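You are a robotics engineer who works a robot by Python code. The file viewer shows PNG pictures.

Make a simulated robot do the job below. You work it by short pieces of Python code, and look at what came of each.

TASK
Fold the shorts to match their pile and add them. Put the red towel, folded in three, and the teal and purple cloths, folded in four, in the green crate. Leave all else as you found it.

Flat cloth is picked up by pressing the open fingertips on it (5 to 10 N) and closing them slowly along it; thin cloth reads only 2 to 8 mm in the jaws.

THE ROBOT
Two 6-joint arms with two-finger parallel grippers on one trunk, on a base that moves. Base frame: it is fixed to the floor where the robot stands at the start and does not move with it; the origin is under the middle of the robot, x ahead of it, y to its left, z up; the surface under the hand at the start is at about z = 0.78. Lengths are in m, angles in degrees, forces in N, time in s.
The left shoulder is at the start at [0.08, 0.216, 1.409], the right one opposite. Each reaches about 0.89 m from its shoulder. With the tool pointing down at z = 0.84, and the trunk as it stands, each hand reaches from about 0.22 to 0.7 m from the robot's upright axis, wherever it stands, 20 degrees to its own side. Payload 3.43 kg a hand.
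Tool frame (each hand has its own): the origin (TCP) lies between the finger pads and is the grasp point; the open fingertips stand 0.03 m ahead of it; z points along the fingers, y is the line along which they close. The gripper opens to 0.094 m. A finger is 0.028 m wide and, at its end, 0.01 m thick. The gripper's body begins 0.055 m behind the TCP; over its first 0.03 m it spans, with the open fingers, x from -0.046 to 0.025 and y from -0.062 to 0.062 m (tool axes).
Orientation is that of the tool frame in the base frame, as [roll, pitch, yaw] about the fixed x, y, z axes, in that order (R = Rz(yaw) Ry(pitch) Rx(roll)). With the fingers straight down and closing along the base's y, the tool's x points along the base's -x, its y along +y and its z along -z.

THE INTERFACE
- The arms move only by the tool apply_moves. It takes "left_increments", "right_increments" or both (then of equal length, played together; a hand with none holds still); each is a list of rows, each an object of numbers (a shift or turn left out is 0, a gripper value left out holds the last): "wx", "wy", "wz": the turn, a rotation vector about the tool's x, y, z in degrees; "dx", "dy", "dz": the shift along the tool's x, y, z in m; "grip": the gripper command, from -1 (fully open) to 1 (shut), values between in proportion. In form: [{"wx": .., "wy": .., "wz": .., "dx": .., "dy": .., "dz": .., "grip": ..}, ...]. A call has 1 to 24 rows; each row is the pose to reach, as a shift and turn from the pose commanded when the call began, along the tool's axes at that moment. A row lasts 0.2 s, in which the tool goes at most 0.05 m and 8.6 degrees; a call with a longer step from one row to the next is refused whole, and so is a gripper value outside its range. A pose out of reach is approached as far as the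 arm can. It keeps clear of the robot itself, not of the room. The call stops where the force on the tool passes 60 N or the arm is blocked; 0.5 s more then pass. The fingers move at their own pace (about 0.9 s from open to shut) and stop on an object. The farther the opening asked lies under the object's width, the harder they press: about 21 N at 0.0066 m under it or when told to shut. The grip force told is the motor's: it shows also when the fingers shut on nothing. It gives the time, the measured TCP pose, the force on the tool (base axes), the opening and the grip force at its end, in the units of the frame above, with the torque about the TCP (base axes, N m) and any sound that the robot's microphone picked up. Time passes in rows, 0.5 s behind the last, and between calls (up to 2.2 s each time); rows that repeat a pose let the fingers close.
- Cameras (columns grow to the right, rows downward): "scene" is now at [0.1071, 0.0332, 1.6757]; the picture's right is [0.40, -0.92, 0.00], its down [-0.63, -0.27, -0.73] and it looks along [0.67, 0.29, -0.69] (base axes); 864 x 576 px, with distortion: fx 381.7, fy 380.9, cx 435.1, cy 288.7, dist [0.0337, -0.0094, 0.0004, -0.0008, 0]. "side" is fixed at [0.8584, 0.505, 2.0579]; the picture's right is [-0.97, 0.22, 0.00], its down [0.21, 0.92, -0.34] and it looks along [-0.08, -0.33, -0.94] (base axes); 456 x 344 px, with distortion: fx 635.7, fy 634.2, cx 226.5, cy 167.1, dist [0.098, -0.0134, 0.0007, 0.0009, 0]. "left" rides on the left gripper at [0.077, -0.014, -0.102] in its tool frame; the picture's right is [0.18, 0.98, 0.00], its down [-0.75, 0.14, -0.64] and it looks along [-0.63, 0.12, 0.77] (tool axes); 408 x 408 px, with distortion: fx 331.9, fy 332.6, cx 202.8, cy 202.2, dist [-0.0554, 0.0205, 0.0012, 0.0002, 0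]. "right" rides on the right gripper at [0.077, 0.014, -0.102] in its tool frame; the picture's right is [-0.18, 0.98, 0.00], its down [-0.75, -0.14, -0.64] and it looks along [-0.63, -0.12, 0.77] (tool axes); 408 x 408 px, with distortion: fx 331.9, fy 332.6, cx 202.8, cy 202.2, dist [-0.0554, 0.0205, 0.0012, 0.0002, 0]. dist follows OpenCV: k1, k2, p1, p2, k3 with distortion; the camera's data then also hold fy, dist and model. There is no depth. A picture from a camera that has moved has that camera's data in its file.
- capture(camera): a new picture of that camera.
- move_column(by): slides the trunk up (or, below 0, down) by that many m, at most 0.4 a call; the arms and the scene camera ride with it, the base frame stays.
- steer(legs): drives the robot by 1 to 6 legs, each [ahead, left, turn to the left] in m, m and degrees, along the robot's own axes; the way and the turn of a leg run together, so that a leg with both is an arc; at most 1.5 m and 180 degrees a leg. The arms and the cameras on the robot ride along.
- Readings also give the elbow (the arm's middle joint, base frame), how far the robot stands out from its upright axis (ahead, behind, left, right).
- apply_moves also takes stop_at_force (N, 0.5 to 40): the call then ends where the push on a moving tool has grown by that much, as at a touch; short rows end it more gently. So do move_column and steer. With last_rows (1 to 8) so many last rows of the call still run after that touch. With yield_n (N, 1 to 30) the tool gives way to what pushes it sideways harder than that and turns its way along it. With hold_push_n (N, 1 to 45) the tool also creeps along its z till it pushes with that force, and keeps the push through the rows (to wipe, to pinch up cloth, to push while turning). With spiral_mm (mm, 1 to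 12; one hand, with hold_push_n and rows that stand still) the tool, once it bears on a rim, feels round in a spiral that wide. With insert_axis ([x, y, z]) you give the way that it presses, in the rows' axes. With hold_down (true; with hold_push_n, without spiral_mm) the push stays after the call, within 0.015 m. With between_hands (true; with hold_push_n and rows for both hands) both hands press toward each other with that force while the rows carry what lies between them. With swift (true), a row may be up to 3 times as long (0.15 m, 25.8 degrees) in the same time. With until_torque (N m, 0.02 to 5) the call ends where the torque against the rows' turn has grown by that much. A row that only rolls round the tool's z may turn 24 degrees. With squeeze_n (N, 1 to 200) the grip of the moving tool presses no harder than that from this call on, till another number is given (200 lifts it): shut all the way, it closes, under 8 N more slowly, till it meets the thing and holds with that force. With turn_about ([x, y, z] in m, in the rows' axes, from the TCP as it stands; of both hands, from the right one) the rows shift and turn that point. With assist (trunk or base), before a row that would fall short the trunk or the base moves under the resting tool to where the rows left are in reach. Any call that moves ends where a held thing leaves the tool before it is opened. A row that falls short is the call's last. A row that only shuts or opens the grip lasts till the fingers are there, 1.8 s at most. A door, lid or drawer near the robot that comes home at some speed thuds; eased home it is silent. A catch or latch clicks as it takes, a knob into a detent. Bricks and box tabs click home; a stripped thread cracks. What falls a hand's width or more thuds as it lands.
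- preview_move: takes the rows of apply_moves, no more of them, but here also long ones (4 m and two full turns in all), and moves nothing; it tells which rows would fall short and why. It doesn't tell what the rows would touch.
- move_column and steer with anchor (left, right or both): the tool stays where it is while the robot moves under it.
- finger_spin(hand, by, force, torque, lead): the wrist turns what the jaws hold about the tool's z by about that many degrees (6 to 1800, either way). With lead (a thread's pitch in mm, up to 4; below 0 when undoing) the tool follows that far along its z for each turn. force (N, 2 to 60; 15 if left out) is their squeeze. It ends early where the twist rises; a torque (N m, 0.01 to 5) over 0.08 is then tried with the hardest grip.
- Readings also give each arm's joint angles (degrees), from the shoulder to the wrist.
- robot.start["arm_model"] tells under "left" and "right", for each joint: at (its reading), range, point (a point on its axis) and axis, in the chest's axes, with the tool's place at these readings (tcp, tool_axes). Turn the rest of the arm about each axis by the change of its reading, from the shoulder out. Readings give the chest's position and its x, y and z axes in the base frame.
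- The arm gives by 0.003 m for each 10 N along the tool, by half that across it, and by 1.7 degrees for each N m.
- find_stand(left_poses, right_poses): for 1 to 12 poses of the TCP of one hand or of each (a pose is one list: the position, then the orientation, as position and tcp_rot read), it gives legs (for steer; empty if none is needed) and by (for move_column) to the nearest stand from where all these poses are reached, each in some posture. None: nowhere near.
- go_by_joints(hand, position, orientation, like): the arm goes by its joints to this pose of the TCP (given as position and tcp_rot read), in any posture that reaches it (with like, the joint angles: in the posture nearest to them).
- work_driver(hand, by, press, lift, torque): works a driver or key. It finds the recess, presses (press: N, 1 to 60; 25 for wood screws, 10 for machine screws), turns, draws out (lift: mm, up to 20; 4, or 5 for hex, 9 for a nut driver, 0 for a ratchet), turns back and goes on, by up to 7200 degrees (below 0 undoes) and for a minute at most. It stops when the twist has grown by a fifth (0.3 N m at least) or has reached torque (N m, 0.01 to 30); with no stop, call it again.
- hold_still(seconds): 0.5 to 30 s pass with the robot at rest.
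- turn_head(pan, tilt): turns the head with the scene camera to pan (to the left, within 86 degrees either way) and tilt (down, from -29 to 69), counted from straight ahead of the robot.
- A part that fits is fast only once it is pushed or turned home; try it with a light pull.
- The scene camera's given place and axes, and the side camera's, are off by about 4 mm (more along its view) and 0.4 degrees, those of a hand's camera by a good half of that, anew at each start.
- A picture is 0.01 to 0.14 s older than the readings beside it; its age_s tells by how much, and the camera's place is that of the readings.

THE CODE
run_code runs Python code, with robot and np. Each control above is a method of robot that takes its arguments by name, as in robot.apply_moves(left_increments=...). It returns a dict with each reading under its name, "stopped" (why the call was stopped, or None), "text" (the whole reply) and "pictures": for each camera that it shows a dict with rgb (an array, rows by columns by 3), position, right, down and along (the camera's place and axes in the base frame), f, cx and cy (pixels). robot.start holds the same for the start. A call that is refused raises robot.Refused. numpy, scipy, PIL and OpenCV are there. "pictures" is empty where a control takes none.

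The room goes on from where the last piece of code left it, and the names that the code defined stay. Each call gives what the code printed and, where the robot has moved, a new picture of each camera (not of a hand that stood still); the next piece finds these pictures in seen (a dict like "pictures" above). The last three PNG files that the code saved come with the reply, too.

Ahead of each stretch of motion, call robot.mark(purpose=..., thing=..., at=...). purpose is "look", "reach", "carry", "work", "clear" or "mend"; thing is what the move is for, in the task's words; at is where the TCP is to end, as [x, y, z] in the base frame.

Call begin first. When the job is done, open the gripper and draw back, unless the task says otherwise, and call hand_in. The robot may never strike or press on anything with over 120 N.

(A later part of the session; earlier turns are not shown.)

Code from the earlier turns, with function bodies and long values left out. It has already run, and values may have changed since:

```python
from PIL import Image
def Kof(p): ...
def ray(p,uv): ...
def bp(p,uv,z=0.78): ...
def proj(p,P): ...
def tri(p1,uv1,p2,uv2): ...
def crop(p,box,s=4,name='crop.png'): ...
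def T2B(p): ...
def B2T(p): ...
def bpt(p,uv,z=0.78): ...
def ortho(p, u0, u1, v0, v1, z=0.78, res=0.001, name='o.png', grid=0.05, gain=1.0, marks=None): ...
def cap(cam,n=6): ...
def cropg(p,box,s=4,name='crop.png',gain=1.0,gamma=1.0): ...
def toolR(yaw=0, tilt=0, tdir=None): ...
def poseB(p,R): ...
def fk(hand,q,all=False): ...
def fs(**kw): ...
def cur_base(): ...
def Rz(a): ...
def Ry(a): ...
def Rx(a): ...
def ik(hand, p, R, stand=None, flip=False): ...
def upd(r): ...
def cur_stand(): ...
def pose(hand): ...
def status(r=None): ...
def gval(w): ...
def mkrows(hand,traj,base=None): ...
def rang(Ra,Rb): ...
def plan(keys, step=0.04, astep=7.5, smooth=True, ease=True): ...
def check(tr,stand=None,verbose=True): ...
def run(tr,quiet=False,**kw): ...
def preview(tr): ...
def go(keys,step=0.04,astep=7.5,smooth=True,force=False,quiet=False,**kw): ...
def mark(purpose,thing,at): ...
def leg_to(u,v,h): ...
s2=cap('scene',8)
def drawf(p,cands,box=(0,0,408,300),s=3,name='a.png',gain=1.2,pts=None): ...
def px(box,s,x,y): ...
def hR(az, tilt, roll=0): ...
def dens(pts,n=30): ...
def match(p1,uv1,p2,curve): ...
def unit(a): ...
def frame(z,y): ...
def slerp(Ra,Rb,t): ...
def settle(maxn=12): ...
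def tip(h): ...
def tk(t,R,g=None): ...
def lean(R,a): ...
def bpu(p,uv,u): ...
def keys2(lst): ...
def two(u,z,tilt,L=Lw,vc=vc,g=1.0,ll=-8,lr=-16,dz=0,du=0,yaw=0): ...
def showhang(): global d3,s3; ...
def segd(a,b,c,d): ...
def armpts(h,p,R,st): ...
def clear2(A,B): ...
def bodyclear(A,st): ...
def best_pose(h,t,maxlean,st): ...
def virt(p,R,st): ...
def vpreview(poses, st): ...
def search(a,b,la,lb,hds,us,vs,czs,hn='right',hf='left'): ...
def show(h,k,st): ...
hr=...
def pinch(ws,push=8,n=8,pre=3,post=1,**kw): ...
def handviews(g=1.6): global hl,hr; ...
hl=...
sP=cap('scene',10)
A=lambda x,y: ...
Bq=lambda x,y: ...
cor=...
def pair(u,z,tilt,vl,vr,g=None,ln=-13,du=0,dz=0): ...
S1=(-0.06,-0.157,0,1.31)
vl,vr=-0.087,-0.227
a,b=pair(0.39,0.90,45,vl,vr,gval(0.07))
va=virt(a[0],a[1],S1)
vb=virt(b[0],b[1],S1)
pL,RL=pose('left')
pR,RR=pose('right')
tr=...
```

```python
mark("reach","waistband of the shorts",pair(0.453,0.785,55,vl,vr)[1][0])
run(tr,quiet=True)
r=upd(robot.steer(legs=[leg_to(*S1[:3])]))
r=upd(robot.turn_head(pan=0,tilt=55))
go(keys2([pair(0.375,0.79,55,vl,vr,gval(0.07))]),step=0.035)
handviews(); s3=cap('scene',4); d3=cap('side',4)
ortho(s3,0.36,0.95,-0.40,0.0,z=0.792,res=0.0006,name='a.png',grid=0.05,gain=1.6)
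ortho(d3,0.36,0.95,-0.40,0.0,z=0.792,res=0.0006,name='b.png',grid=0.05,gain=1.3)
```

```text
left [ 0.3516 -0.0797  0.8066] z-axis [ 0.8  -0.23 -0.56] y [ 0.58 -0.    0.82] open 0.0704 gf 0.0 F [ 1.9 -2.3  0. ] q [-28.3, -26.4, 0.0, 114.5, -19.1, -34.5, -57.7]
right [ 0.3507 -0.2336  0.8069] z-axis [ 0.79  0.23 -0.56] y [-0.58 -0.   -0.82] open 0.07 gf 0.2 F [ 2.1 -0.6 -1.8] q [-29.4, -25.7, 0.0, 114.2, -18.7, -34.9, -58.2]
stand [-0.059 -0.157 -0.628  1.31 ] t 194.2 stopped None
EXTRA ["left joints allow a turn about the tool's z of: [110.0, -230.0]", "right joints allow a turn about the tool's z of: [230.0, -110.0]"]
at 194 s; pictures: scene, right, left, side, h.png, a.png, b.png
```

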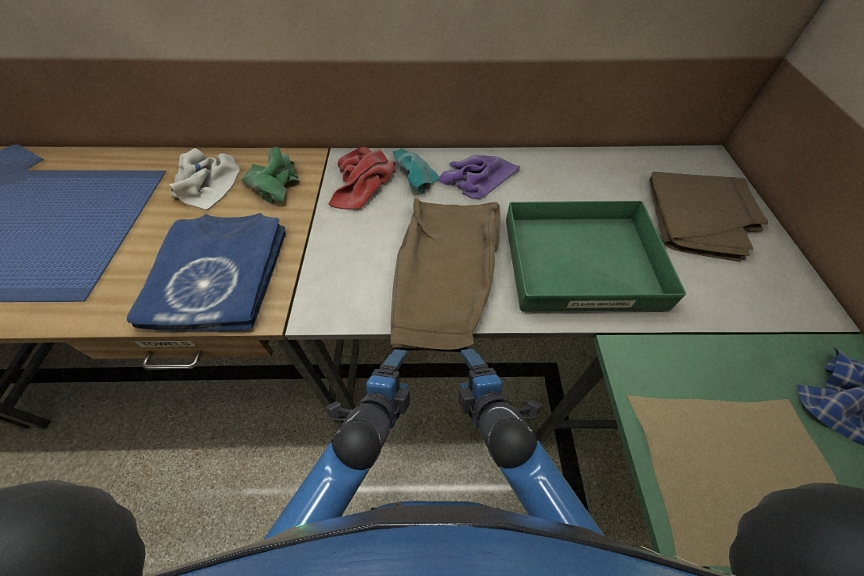

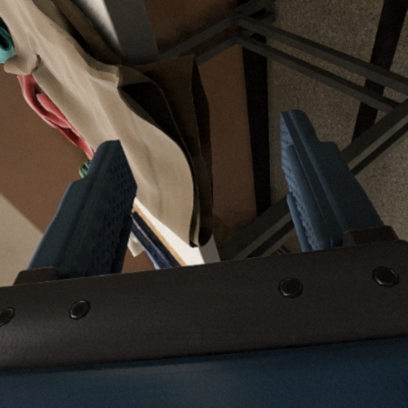

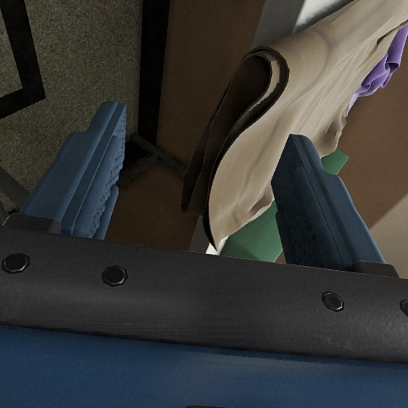

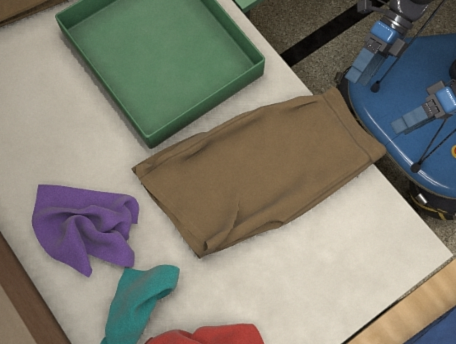

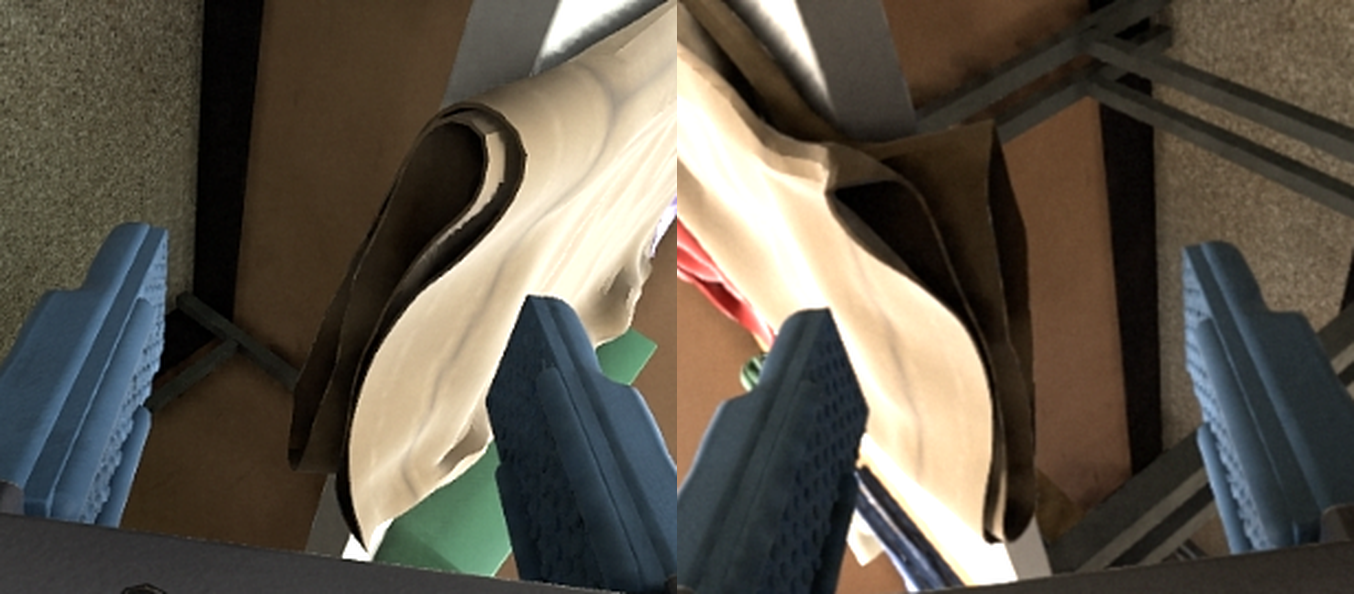

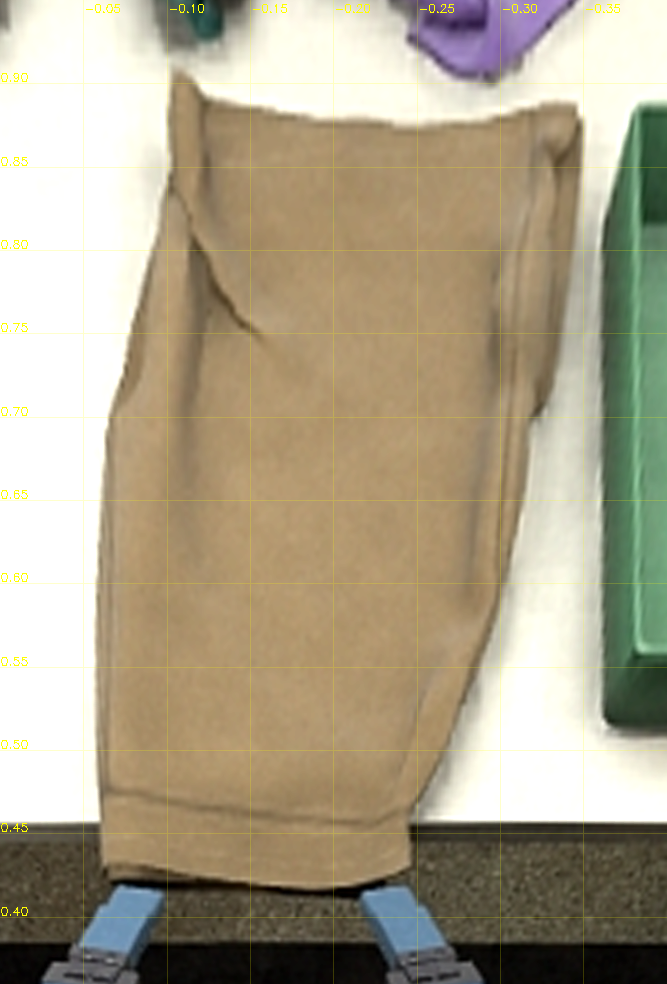

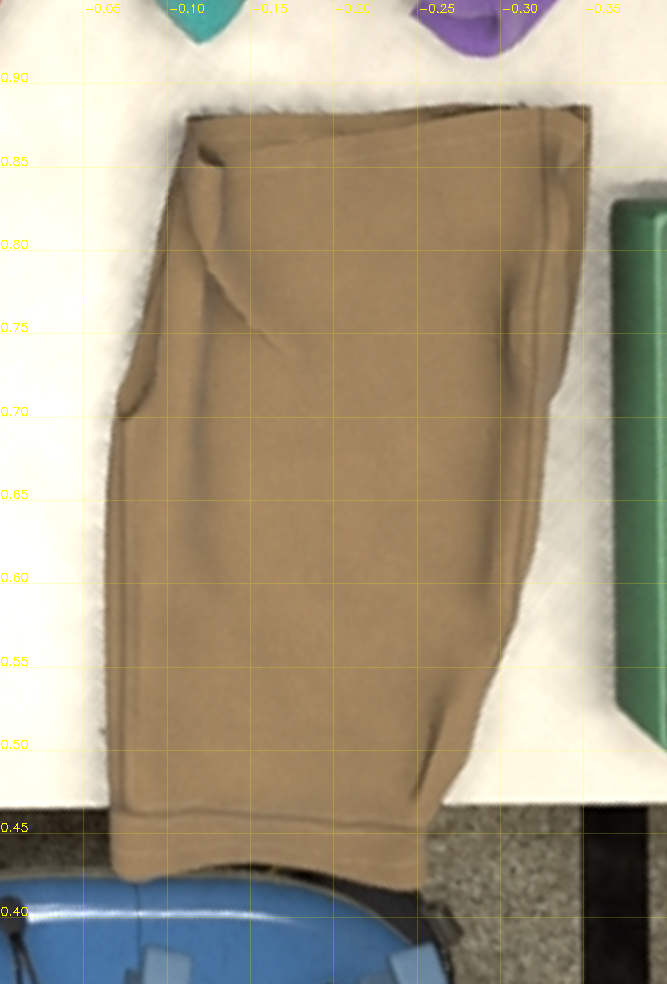

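```python
HL=lambda x,y:px((50,0),2.2,x,y); HR=lambda x,y:px((50,0),2.2,x-677,y)
for k,(a,b) in {'bottom right corner':(HL(292,467),HR(993,120)),'top right corner':(HL(366,556),HR(832,190)),'fold end':(HL(470,103),HR(1010,541))}.items():
    P,e=tri(hl,a,hr,b); print(k,B2T(P).round(3),round(e,4))
low_r=dens([HR(*q) for q in [(993,120),(1010,190),(1030,270),(1028,350),(1035,450),(1033,520),(1015,541)]]); top_r=dens([HR(*q) for q in [(832,190),(860,240),(920,285),(970,330),(993,400),(990,480),(985,535)]])
for q in [(440,112),(405,165),(380,220),(345,280),(315,350),(293,400)]: print('low',match(hl,HL(*q),hr,low_r))
for q in [(525,150),(510,210),(460,260),(410,305),(370,365),(355,430),(355,500)]: print('top',match(hl,HL(*q),hr,top_r))
```

```text
bottom right corner [ 0.431 -0.234  0.754] 0.0037
top right corner [ 0.425 -0.242  0.801] 0.0019
fold end [ 0.428 -0.058  0.785] 0.007
low [([0.428, -0.064, 0.775], np.float64(0.0001))]
low [([0.431, -0.082, 0.769], np.float64(0.0001))]
low [([0.428, -0.099, 0.767], np.float64(0.0001))]
low [([0.435, -0.131, 0.757], np.float64(0.0001))]
low [([0.432, -0.162, 0.754], np.float64(0.0002))]
low [([0.426, -0.186, 0.753], np.float64(0.0))]
top [([0.56, -0.131, 0.758], np.float64(0.0)), ([0.436, -0.066, 0.795], np.float64(0.0001))]
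top [([0.563, -0.161, 0.761], np.float64(0.0001))]
top [([0.506, -0.155, 0.767], np.float64(0.0005)), ([0.426, -0.095, 0.793], np.float64(0.0002))]
top [([0.47, -0.156, 0.767], np.float64(0.0003)), ([0.429, -0.119, 0.783], np.float64(0.0001))]
top [([0.442, -0.164, 0.771], np.float64(0.0001)), ([0.425, -0.146, 0.778], np.float64(0.0003))]
top [([0.429, -0.183, 0.779], np.float64(0.0003)), ([0.41, -0.158, 0.787], np.float64(0.0002))]
top [([0.423, -0.21, 0.79], np.float64(0.0)), ([0.39, -0.16, 0.802], np.float64(0.0))]
at 194 s; pictures: none, as the robot has not moved
```

```python
vl,vr=-0.086,-0.224
tr=plan(keys2([pair(0.41,0.779,64,vl,vr,gval(0.082)),pair(0.453,0.779,65,vl,vr)]),step=0.016,astep=5)
for z,w in [(0.781,0.06),(0.784,0.04),(0.787,0.02),(0.788,0)]:
    a,b=pair(0.453,z,65,vl,vr,gval(w)); tr['left'].append(a); tr['right'].append(b)
tr['left'].append(a); tr['right'].append(b)
print(check(tr)); pr=preview(tr)
if 'short' not in pr['text']:
    run(tr); handviews()
```

```text
left rows 10 min margin 35.5 at 0 q [-28. -26.   0. 111. -22. -30. -55.] max dq 8 elbow zmin 0.95
right rows 10 min margin 35.9 at 0 q [-29. -25.   0. 111. -22. -30. -56.] max dq 9 elbow zmin 0.95
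True
every row is in reach
left [ 0.427  -0.079   0.8007] z-axis [ 0.88 -0.22 -0.41] y [0.42 0.   0.91] open 0.0068 gf 7.9 F [ 1.9 -2.3 -0.4] q [-21.7, -17.3, 0.0, 101.6, -21.9, -19.9, -59.9]
right [ 0.4275 -0.2311  0.8007] z-axis [ 0.88  0.22 -0.41] y [-0.42 -0.   -0.91] open 0.0076 gf 14.5 F [ 2.7  1.7 -1.1] q [-23.5, -16.3, 0.0, 100.8, -23.2, -20.5, -58.6]
stand [-0.058 -0.156 -0.628  1.31 ] t 201.5 stopped None
EXTRA ["left joints allow a turn about the tool's z of: [110.0, -230.0]", "right joints allow a turn about the tool's z of: [230.0, -110.0]"]
at 202 s; pictures: scene, right, left, side, h.png
```

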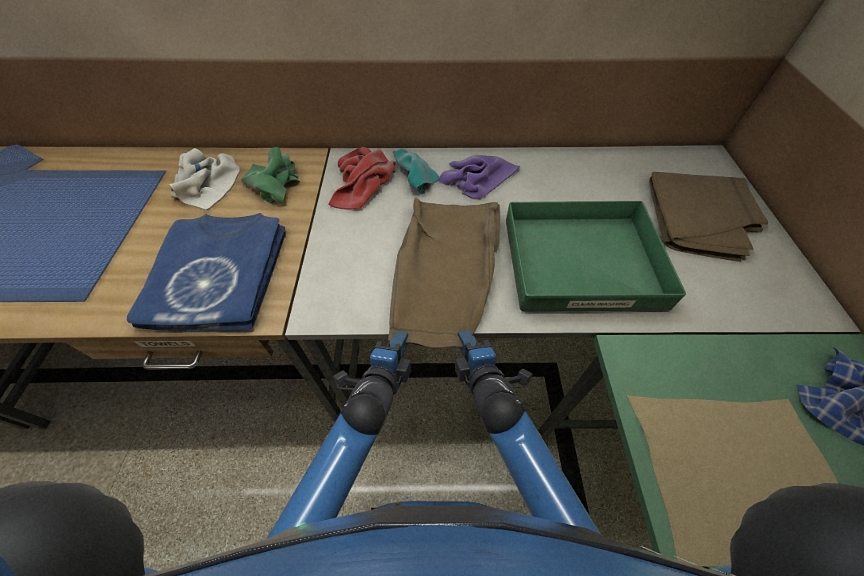

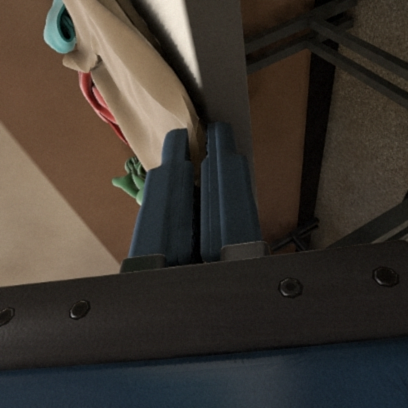

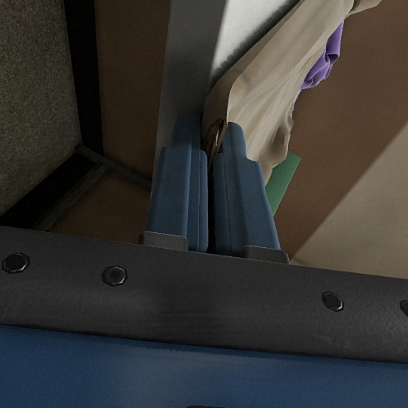

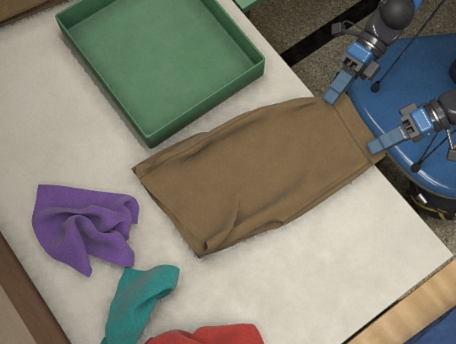

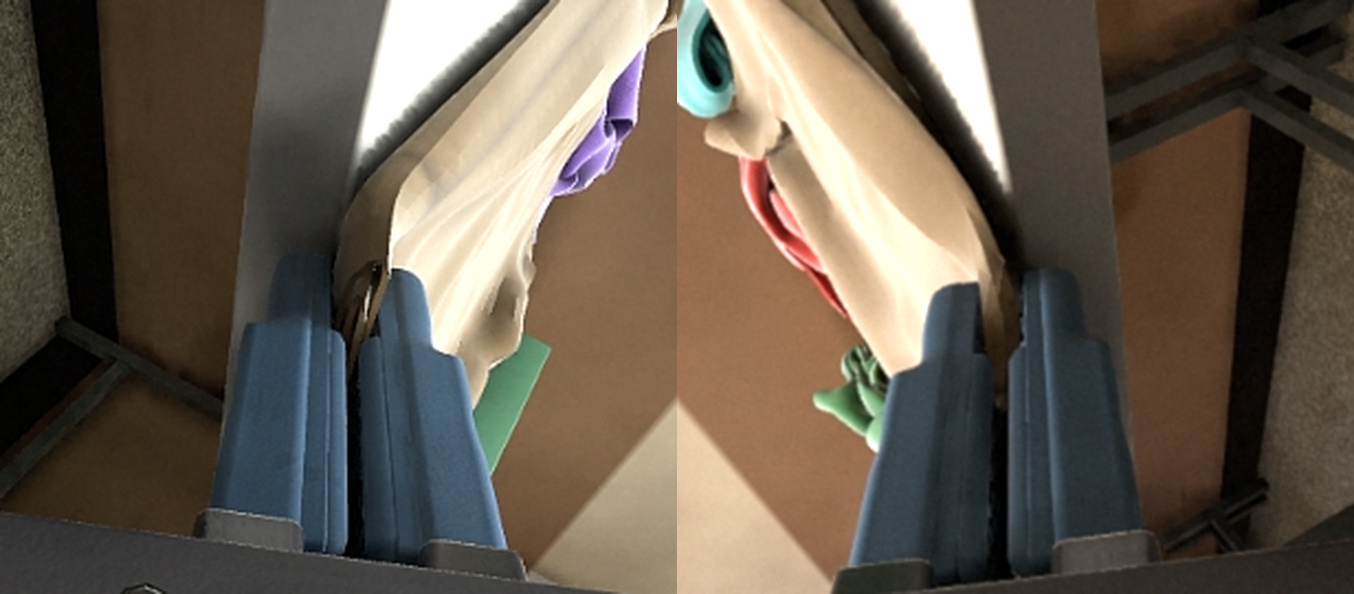

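```python
vl,vr=-0.084,-0.226
mark("work","the shorts: fold the waist over the legs",pair(0.67,0.81,-25,vl,vr)[1][0])
r=upd(robot.move_column(by=0.14))
tr=plan(keys2([pair(0.39,0.955,50,vl,vr,1.0),pair(0.345,0.985,38,vl,vr)]),step=0.018,astep=5)
print(check(tr)); pr=preview(tr)
def twoviews(u0,u1,v0,v1,z=0.79,res=0.0006):
    global s3,d3
    s3=cap('scene',4); d3=cap('side',4)
    a=ortho(s3,u0,u1,v0,v1,z=z,res=res,name=None,grid=0.05,gain=1.6); b=ortho(d3,u0,u1,v0,v1,z=z,res=res,name=None,grid=0.05,gain=1.3)
    Image.fromarray(np.hstack([a,b])).save('o.png')
if 'short' not in pr['text']:
    run(tr); handviews(); twoviews(0.3,0.8,-0.40,0.0)
```

```text
left rows 7 min margin 15.3 at 6 q [-26. -24.   0. 132.  -4. -68. -68.] max dq 9 elbow zmin 1.09
right rows 7 min margin 16.0 at 6 q [-28. -23.   0. 131.  -4. -69. -67.] max dq 9 elbow zmin 1.09
True
every row is in reach
left [ 0.3265 -0.0774  1.0091] z-axis [ 0.6  -0.22 -0.77] y [ 0.79 -0.    0.62] open 0.0067 gf 7.6 F [ 0.2 -2.5 -0.3] q [-26.0, -23.9, 0.0, 131.9, -4.3, -68.3, -67.9]
right [ 0.3256 -0.2326  1.0079] z-axis [ 0.61  0.23 -0.76] y [-0.78  0.01 -0.62] open 0.0076 gf 14.2 F [ 1.6 -0.3 -3. ] q [-27.9, -23.2, 0.0, 131.1, -4.7, -67.8, -66.8]
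stand [-0.058 -0.156 -0.628  1.45 ] t 206.6 stopped None
EXTRA ["left joints allow a turn about the tool's z of: [100.0, -240.0]", "right joints allow a turn about the tool's z of: [240.0, -100.0]"]
at 207 s; pictures: scene, right, left, side, h.png, o.png
```

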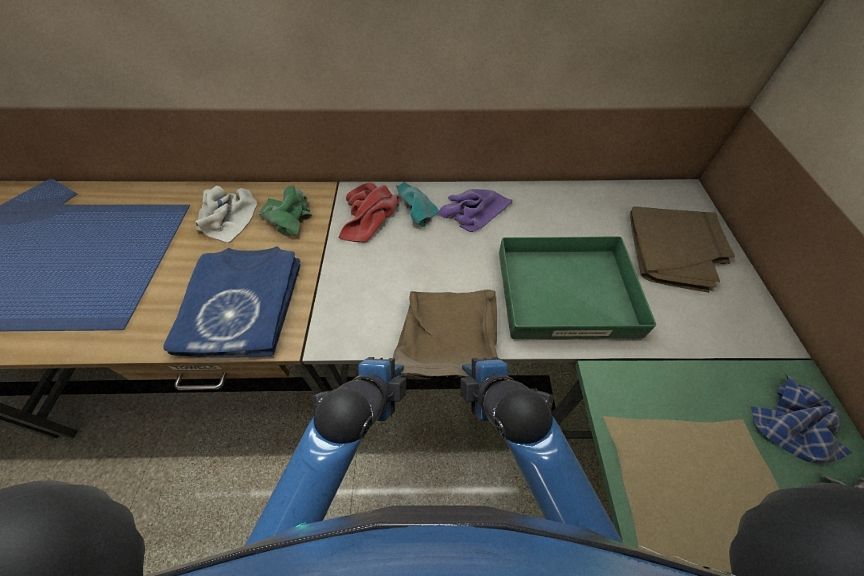

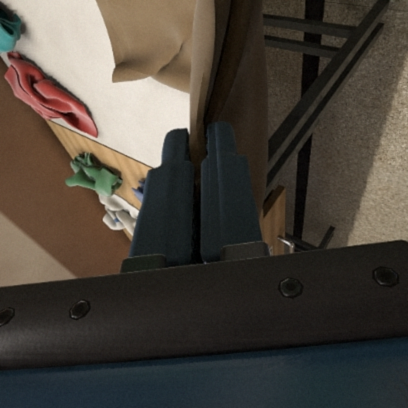

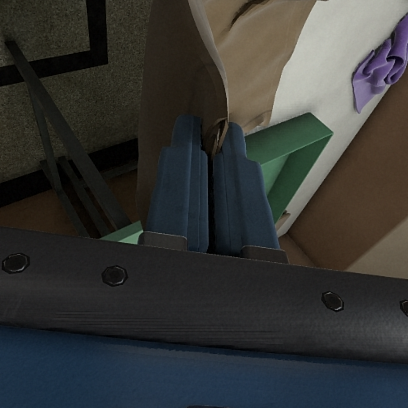

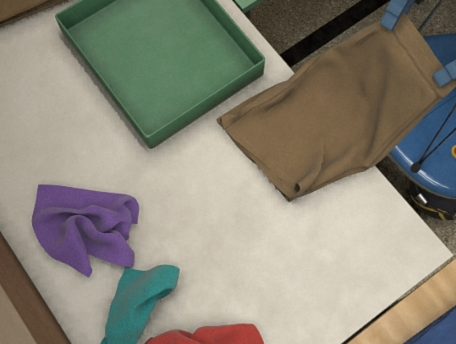

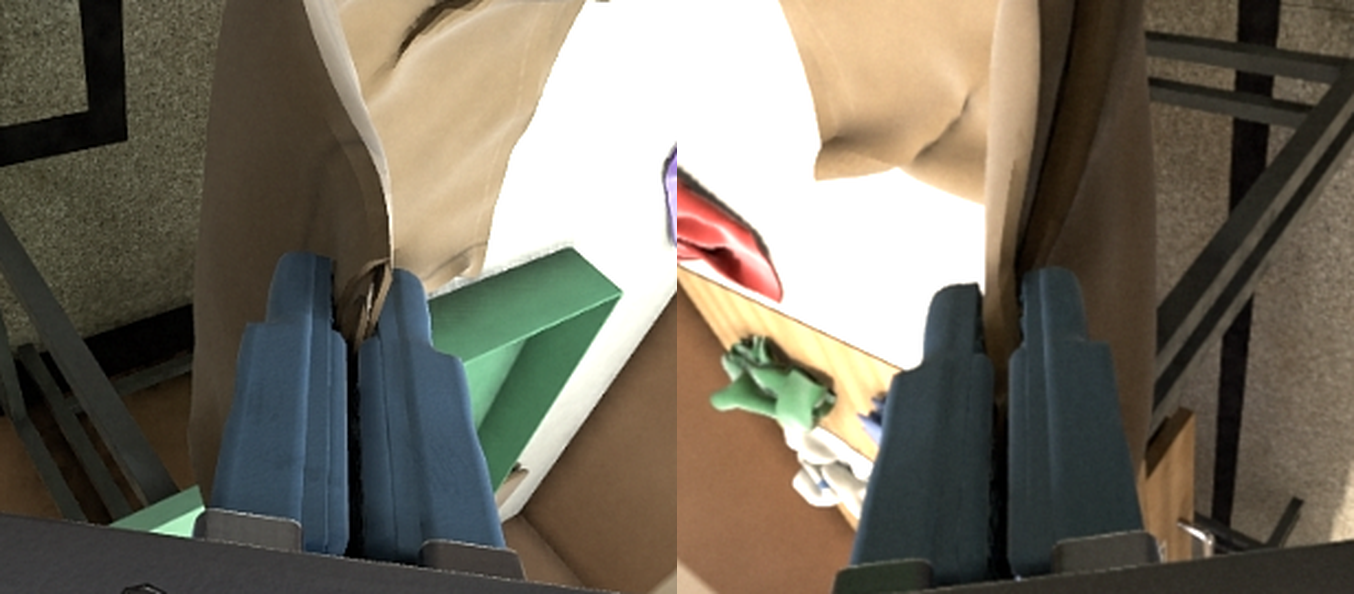

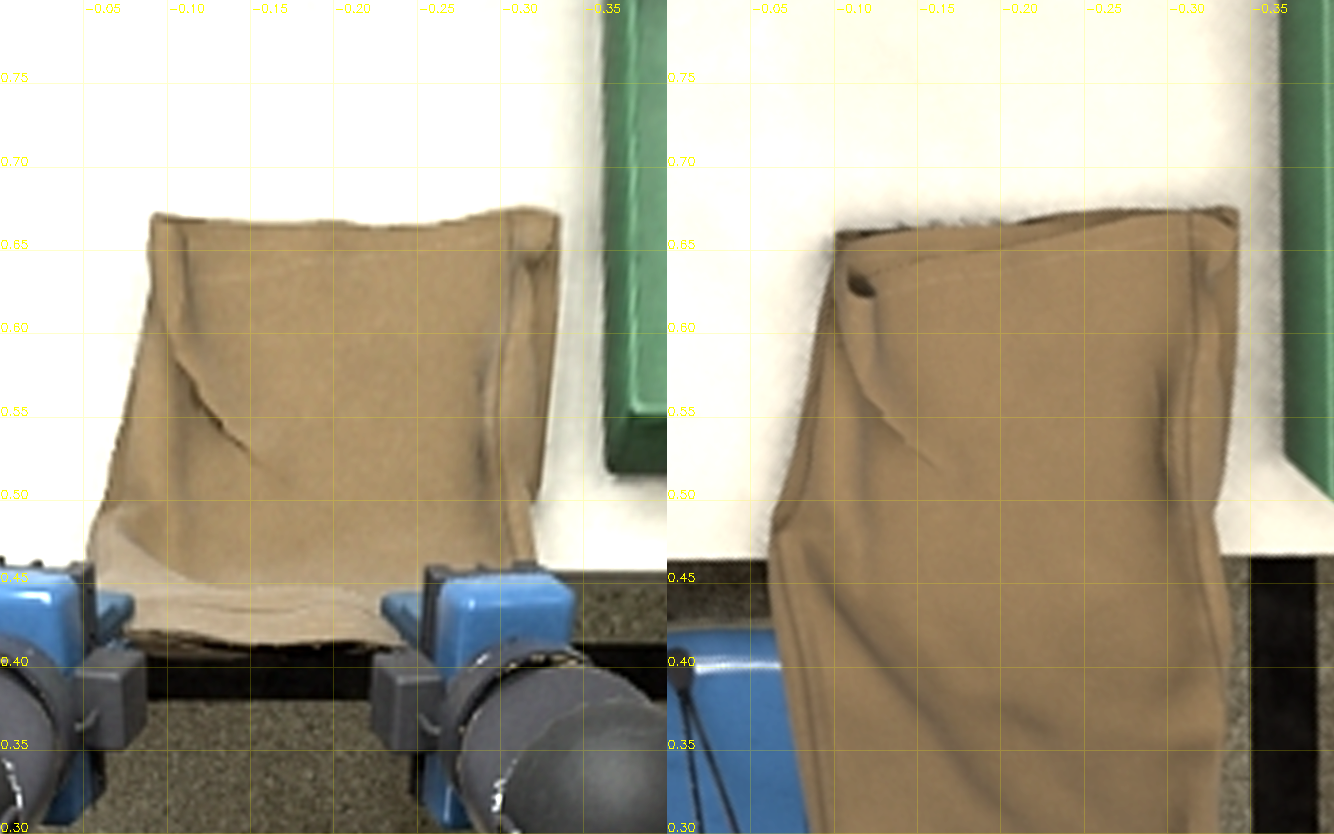

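```python
lst=[pair(0.294,0.987,31,vl,vr,1.0,du=0.006)]
tr=plan(keys2(lst),step=0.014,astep=4)
print(check(tr)); pr=preview(tr)
if 'short' not in pr['text']:
    run(tr,quiet=True); d3=cap('side',3)
    Image.fromarray(ortho(d3,0.3,0.8,-0.40,0.0,z=0.79,res=0.0007,name=None,gain=1.3)).save('a.png')
    lst=[pair(0.36,1.015,31,vl,vr,1.0,du=0.003),pair(0.43,1.025,28,vl,vr),pair(0.50,1.008,22,vl,vr),pair(0.565,0.965,12,vl,vr)]
    tr=plan(keys2(lst),step=0.022,astep=4)
    print(check(tr)); pr=preview(tr)
    if 'short' not in pr['text']:
        run(tr); handviews(); twoviews(0.35,0.8,-0.40,0.0)
```

```text
left rows 4 min margin 10.0 at 3 q [-29. -27.   0. 137.  -3. -77. -64.] max dq 3 elbow zmin 1.11
right rows 4 min margin 10.1 at 3 q [-32. -27.   0. 137.  -4. -77. -62.] max dq 3 elbow zmin 1.10
True
every row is in reach
left rows 14 min margin 10.1 at 0 q [-28. -25.   0. 137.  -3. -78. -65.] max dq 8 elbow zmin 1.09
right rows 14 min margin 10.3 at 0 q [-30. -25.   0. 137.  -3. -79. -65.] max dq 8 elbow zmin 1.09
True
every row is in reach
left [ 0.5593 -0.0776  0.993 ] z-axis [ 0.2  -0.23 -0.95] y [0.98 0.   0.2 ] open 0.0067 gf 7.7 F [ 1.2 -2.3  1.8] q [-9.6, 25.0, 0.0, 80.9, 10.8, -92.0, -79.4]
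right [ 0.5585 -0.2321  0.9941] z-axis [ 0.2   0.22 -0.95] y [-0.98  0.   -0.21] open 0.0074 gf 14.2 F [ 0.   0.3 -0.3] q [-11.5, 25.8, 0.0, 79.9, 10.3, -91.5, -78.9]
stand [-0.058 -0.156 -0.628  1.45 ] t 211.6 stopped None
EXTRA ["left joints allow a turn about the tool's z of: [90.0, -250.0]", "right joints allow a turn about the tool's z of: [250.0, -90.0]"]
at 212 s; pictures: scene, right, left, side, a.png, h.png, o.png
```

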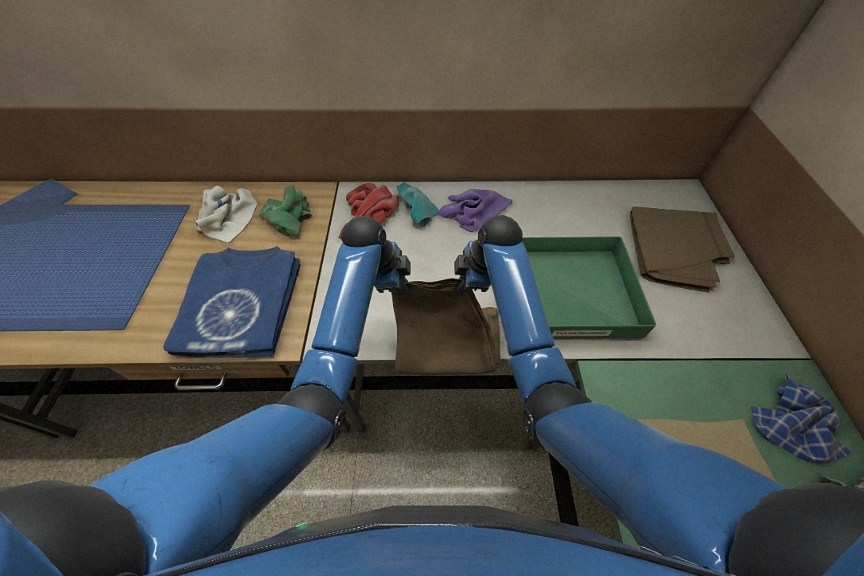

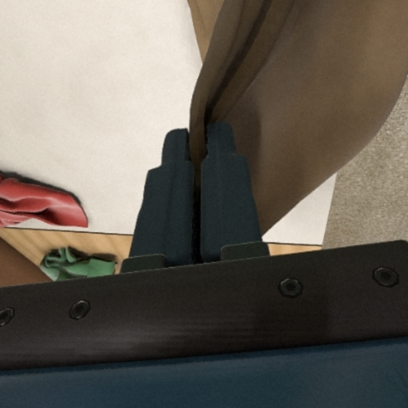

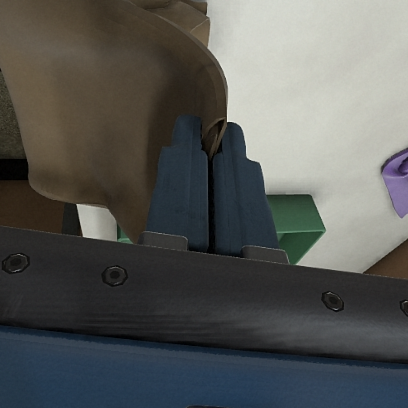

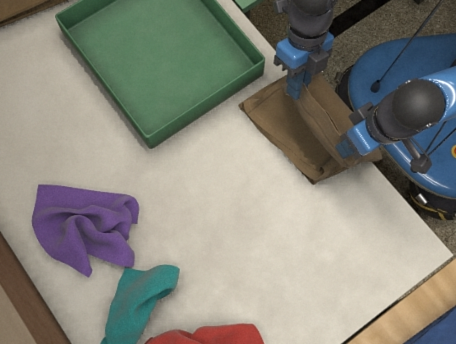

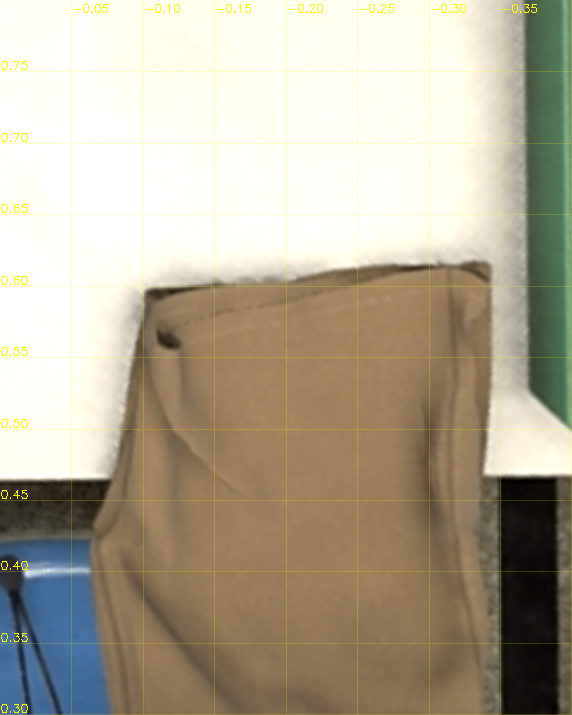

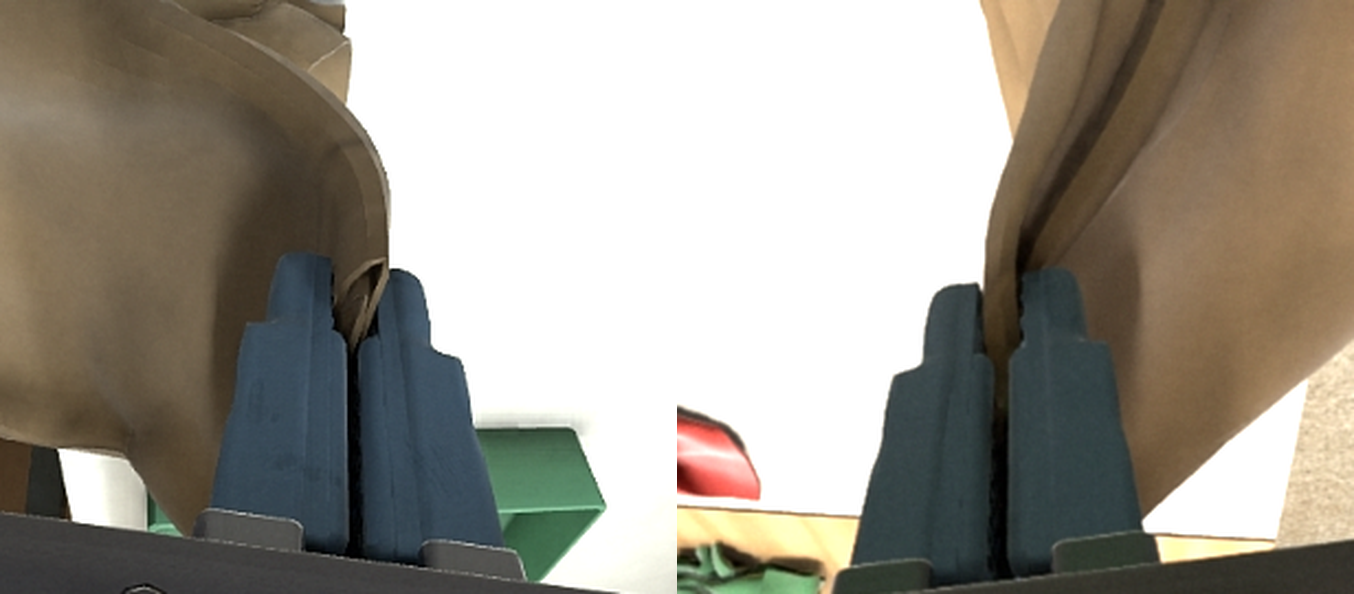

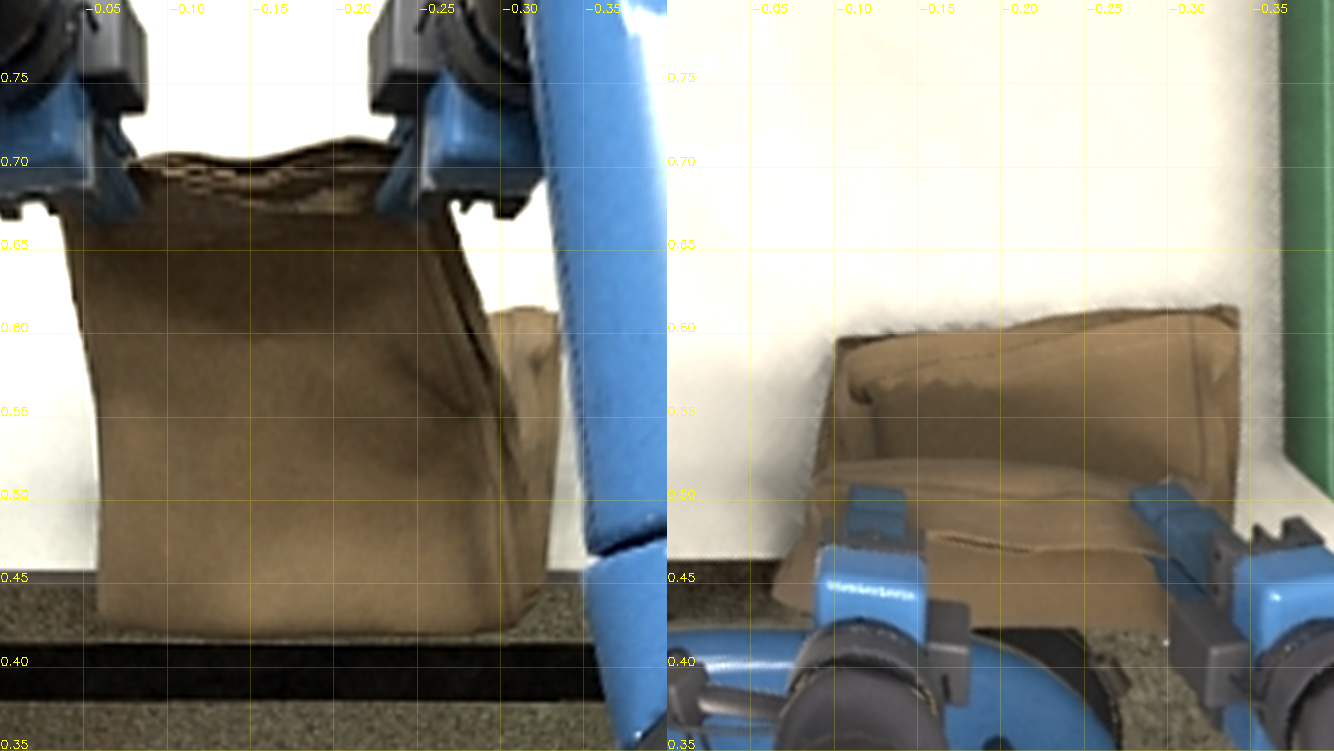

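```python
r=upd(robot.steer(legs=[leg_to(0.13,-0.157,0)],anchor='both')); status()
lst=[pair(0.615,0.905,-2,vl,vr,1.0),pair(0.645,0.84,-16,vl,vr),pair(0.651,0.812,-22,vl,vr)]
tr=plan(keys2(lst),step=0.02,astep=4)
print(check(tr)); pr=preview(tr)
if 'short' not in pr['text']:
    run(tr); handviews(); twoviews(0.35,0.8,-0.40,0.0,z=0.80)
```

```text
left [ 0.5587 -0.0793  0.993 ] z-axis [ 0.2  -0.23 -0.95] y [0.98 0.   0.21] open 0.0067 gf 7.0 F [-0.9 -2.3  1.5] q [-16.3, -3.0, 0.0, 118.3, 9.4, -100.0, -72.0]
right [ 0.5574 -0.2339  0.9943] z-axis [ 0.2   0.22 -0.95] y [-0.98  0.   -0.21] open 0.0074 gf 14.2 F [ 2.7 -2.3 -1.5] q [-17.2, -2.9, 0.0, 118.4, 8.8, -100.2, -71.5]
stand [ 0.129 -0.157 -0.169  1.45 ] t 216.2 stopped None
left rows 10 min margin -0.2 at 9 q [ -9.  44.   0.  17.  17. -81. -84.] max dq 19 elbow zmin 1.09
right rows 10 min margin -1.9 at 9 q [-10.  44.   0.  17.  17. -81. -83.] max dq 19 elbow zmin 1.09
False
every row is in reach
left [ 0.662  -0.078   0.8384] z-axis [-0.37 -0.23 -0.9 ] y [ 0.93 -0.   -0.37] open 0.0067 gf 7.2 F [-0.  -0.5 -0.2] q [-9.5, 43.5, 0.0, 17.1, 16.7, -80.6, -83.7]
right [ 0.661  -0.2328  0.8392] z-axis [-0.37  0.22 -0.9 ] y [-0.93 -0.    0.37] open 0.0074 gf 14.3 F [ 1.4 -2.3  0.5] q [-10.4, 44.7, 0.0, 14.8, 16.7, -79.4, -83.3]
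stand [ 0.129 -0.157 -0.169  1.45 ] t 220.8 stopped None
EXTRA ["left joints allow a turn about the tool's z of: [80.0, -250.0]", "right joints allow a turn about the tool's z of: [10.0, -40.0]"]
at 221 s; pictures: scene, right, left, side, h.png, o.png
```

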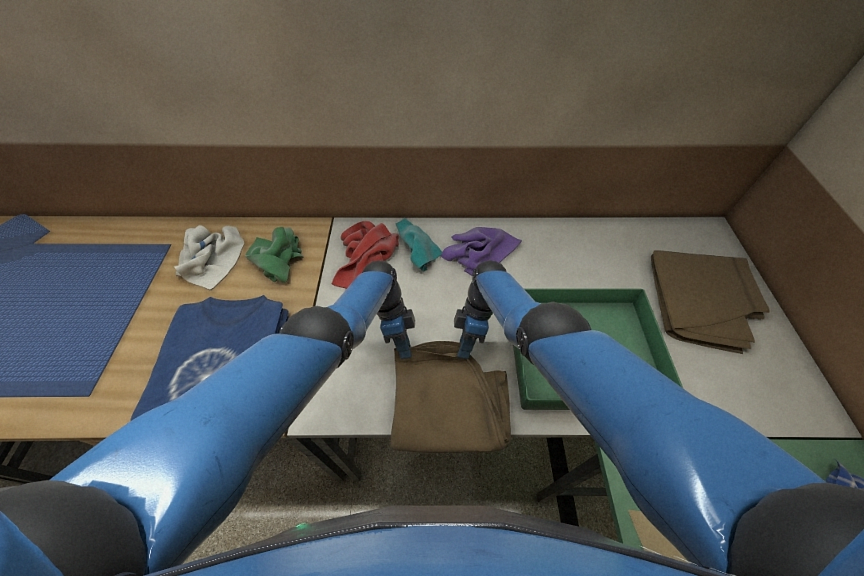

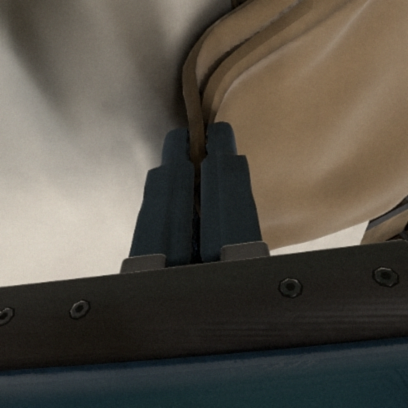

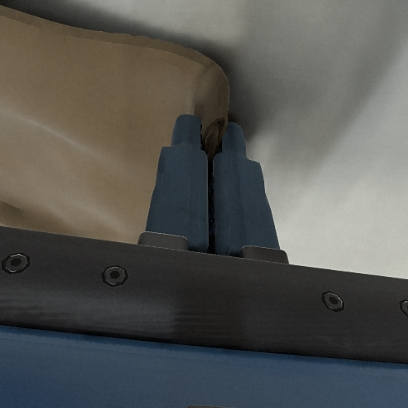

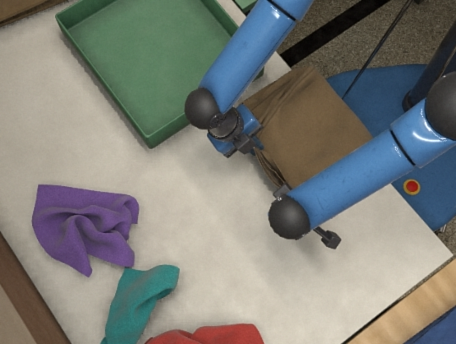

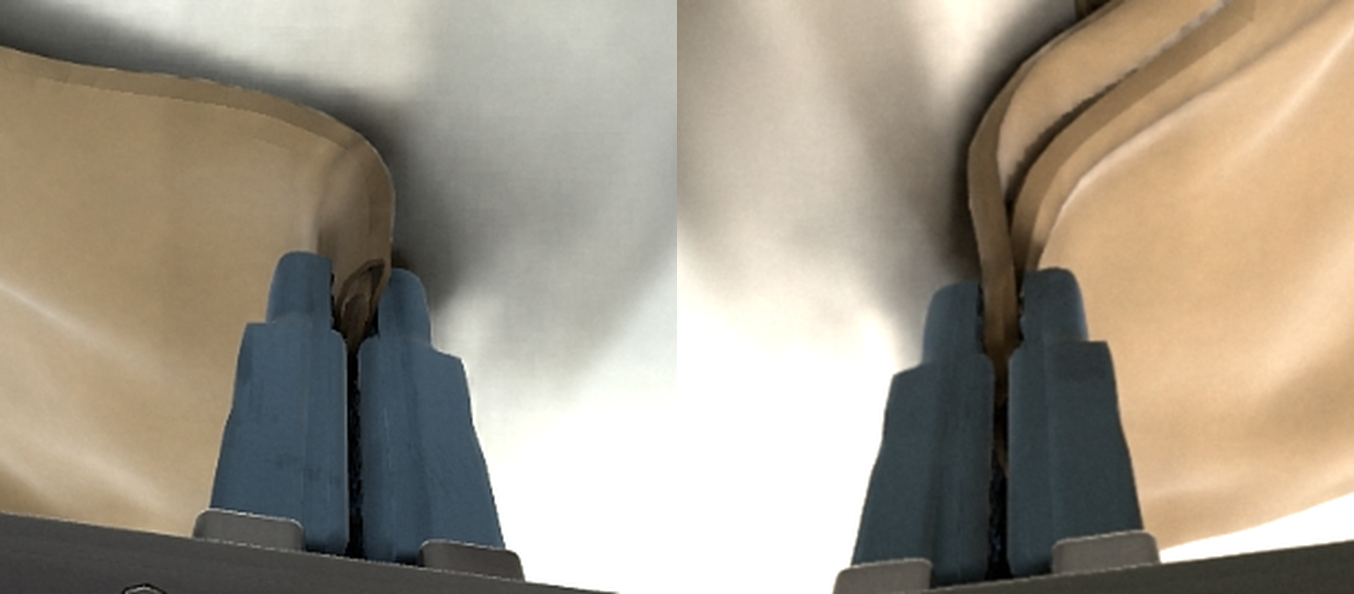

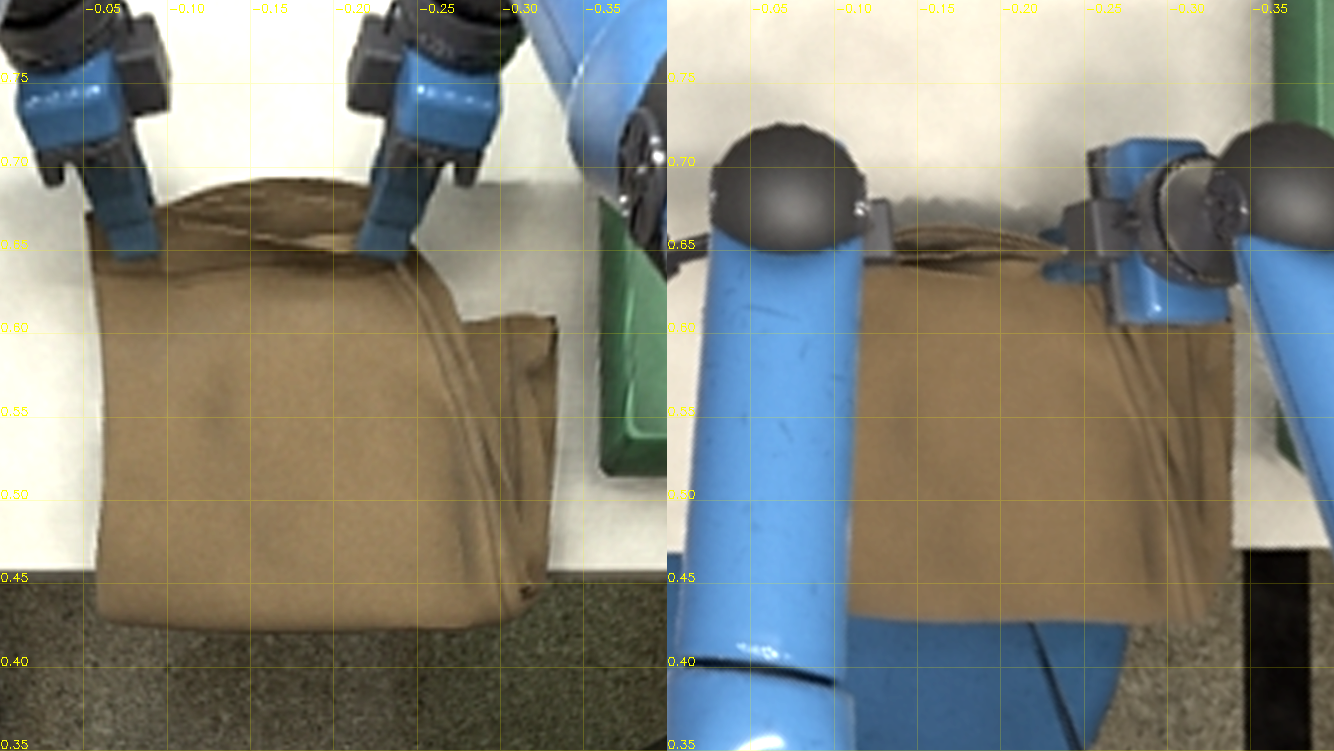

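```python
a,b=pair(0.652,0.812,-20,vl,vr,gval(0.05))
tr0={'left':[a]*2,'right':[b]*2}
lst=[pair(0.695,0.812,0,vl,vr,gval(0.05)),pair(0.70,0.85,6,vl+0.005,vr-0.005),pair(0.62,0.92,28,vl+0.02,vr-0.02,gval(0.07)),pair(0.56,0.95,45,-0.085,-0.29)]
tr=plan(keys2(lst),step=0.025,astep=6)
tr={h:tr0[h]+tr[h] for h in tr}
mark("clear","the folded shorts",lst[-1][1][0])
print(check(tr)); pr=preview(tr)
if 'short' not in pr['text']:
    run(tr); twoviews(0.35,0.8,-0.40,0.0,z=0.80)
```

```text
left rows 16 min margin 24.8 at 2 q [-10.  39.   0.  27.  16. -82. -83.] max dq 10 elbow zmin 1.09
right rows 16 min margin 23.3 at 15 q [ -9. -26.   0. 124.   8. -51. -89.] max dq 10 elbow zmin 1.09
True
every row is in reach
left [ 0.5395 -0.0787  0.9712] z-axis [ 0.69 -0.22 -0.69] y [ 0.71 -0.    0.71] open 0.07 gf 0.0 F [ 0.2 -1.4 -2.9] q [-25.9, -23.4, 0.0, 121.9, -7.8, -52.6, -67.1]
right [ 0.5407 -0.2972  0.9705] z-axis [ 0.69  0.22 -0.69] y [-0.71  0.01 -0.71] open 0.07 gf 0.1 F [ 1.   0.  -0.7] q [-9.1, -26.2, 0.0, 123.5, 8.5, -51.3, -88.5]
stand [ 0.129 -0.157 -0.163  1.45 ] t 224.7 stopped None
EXTRA ["left joints allow a turn about the tool's z of: [100.0, -240.0]", "right joints allow a turn about the tool's z of: [260.0, -80.0]"]
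at 225 s; pictures: scene, right, left, side, o.png
```

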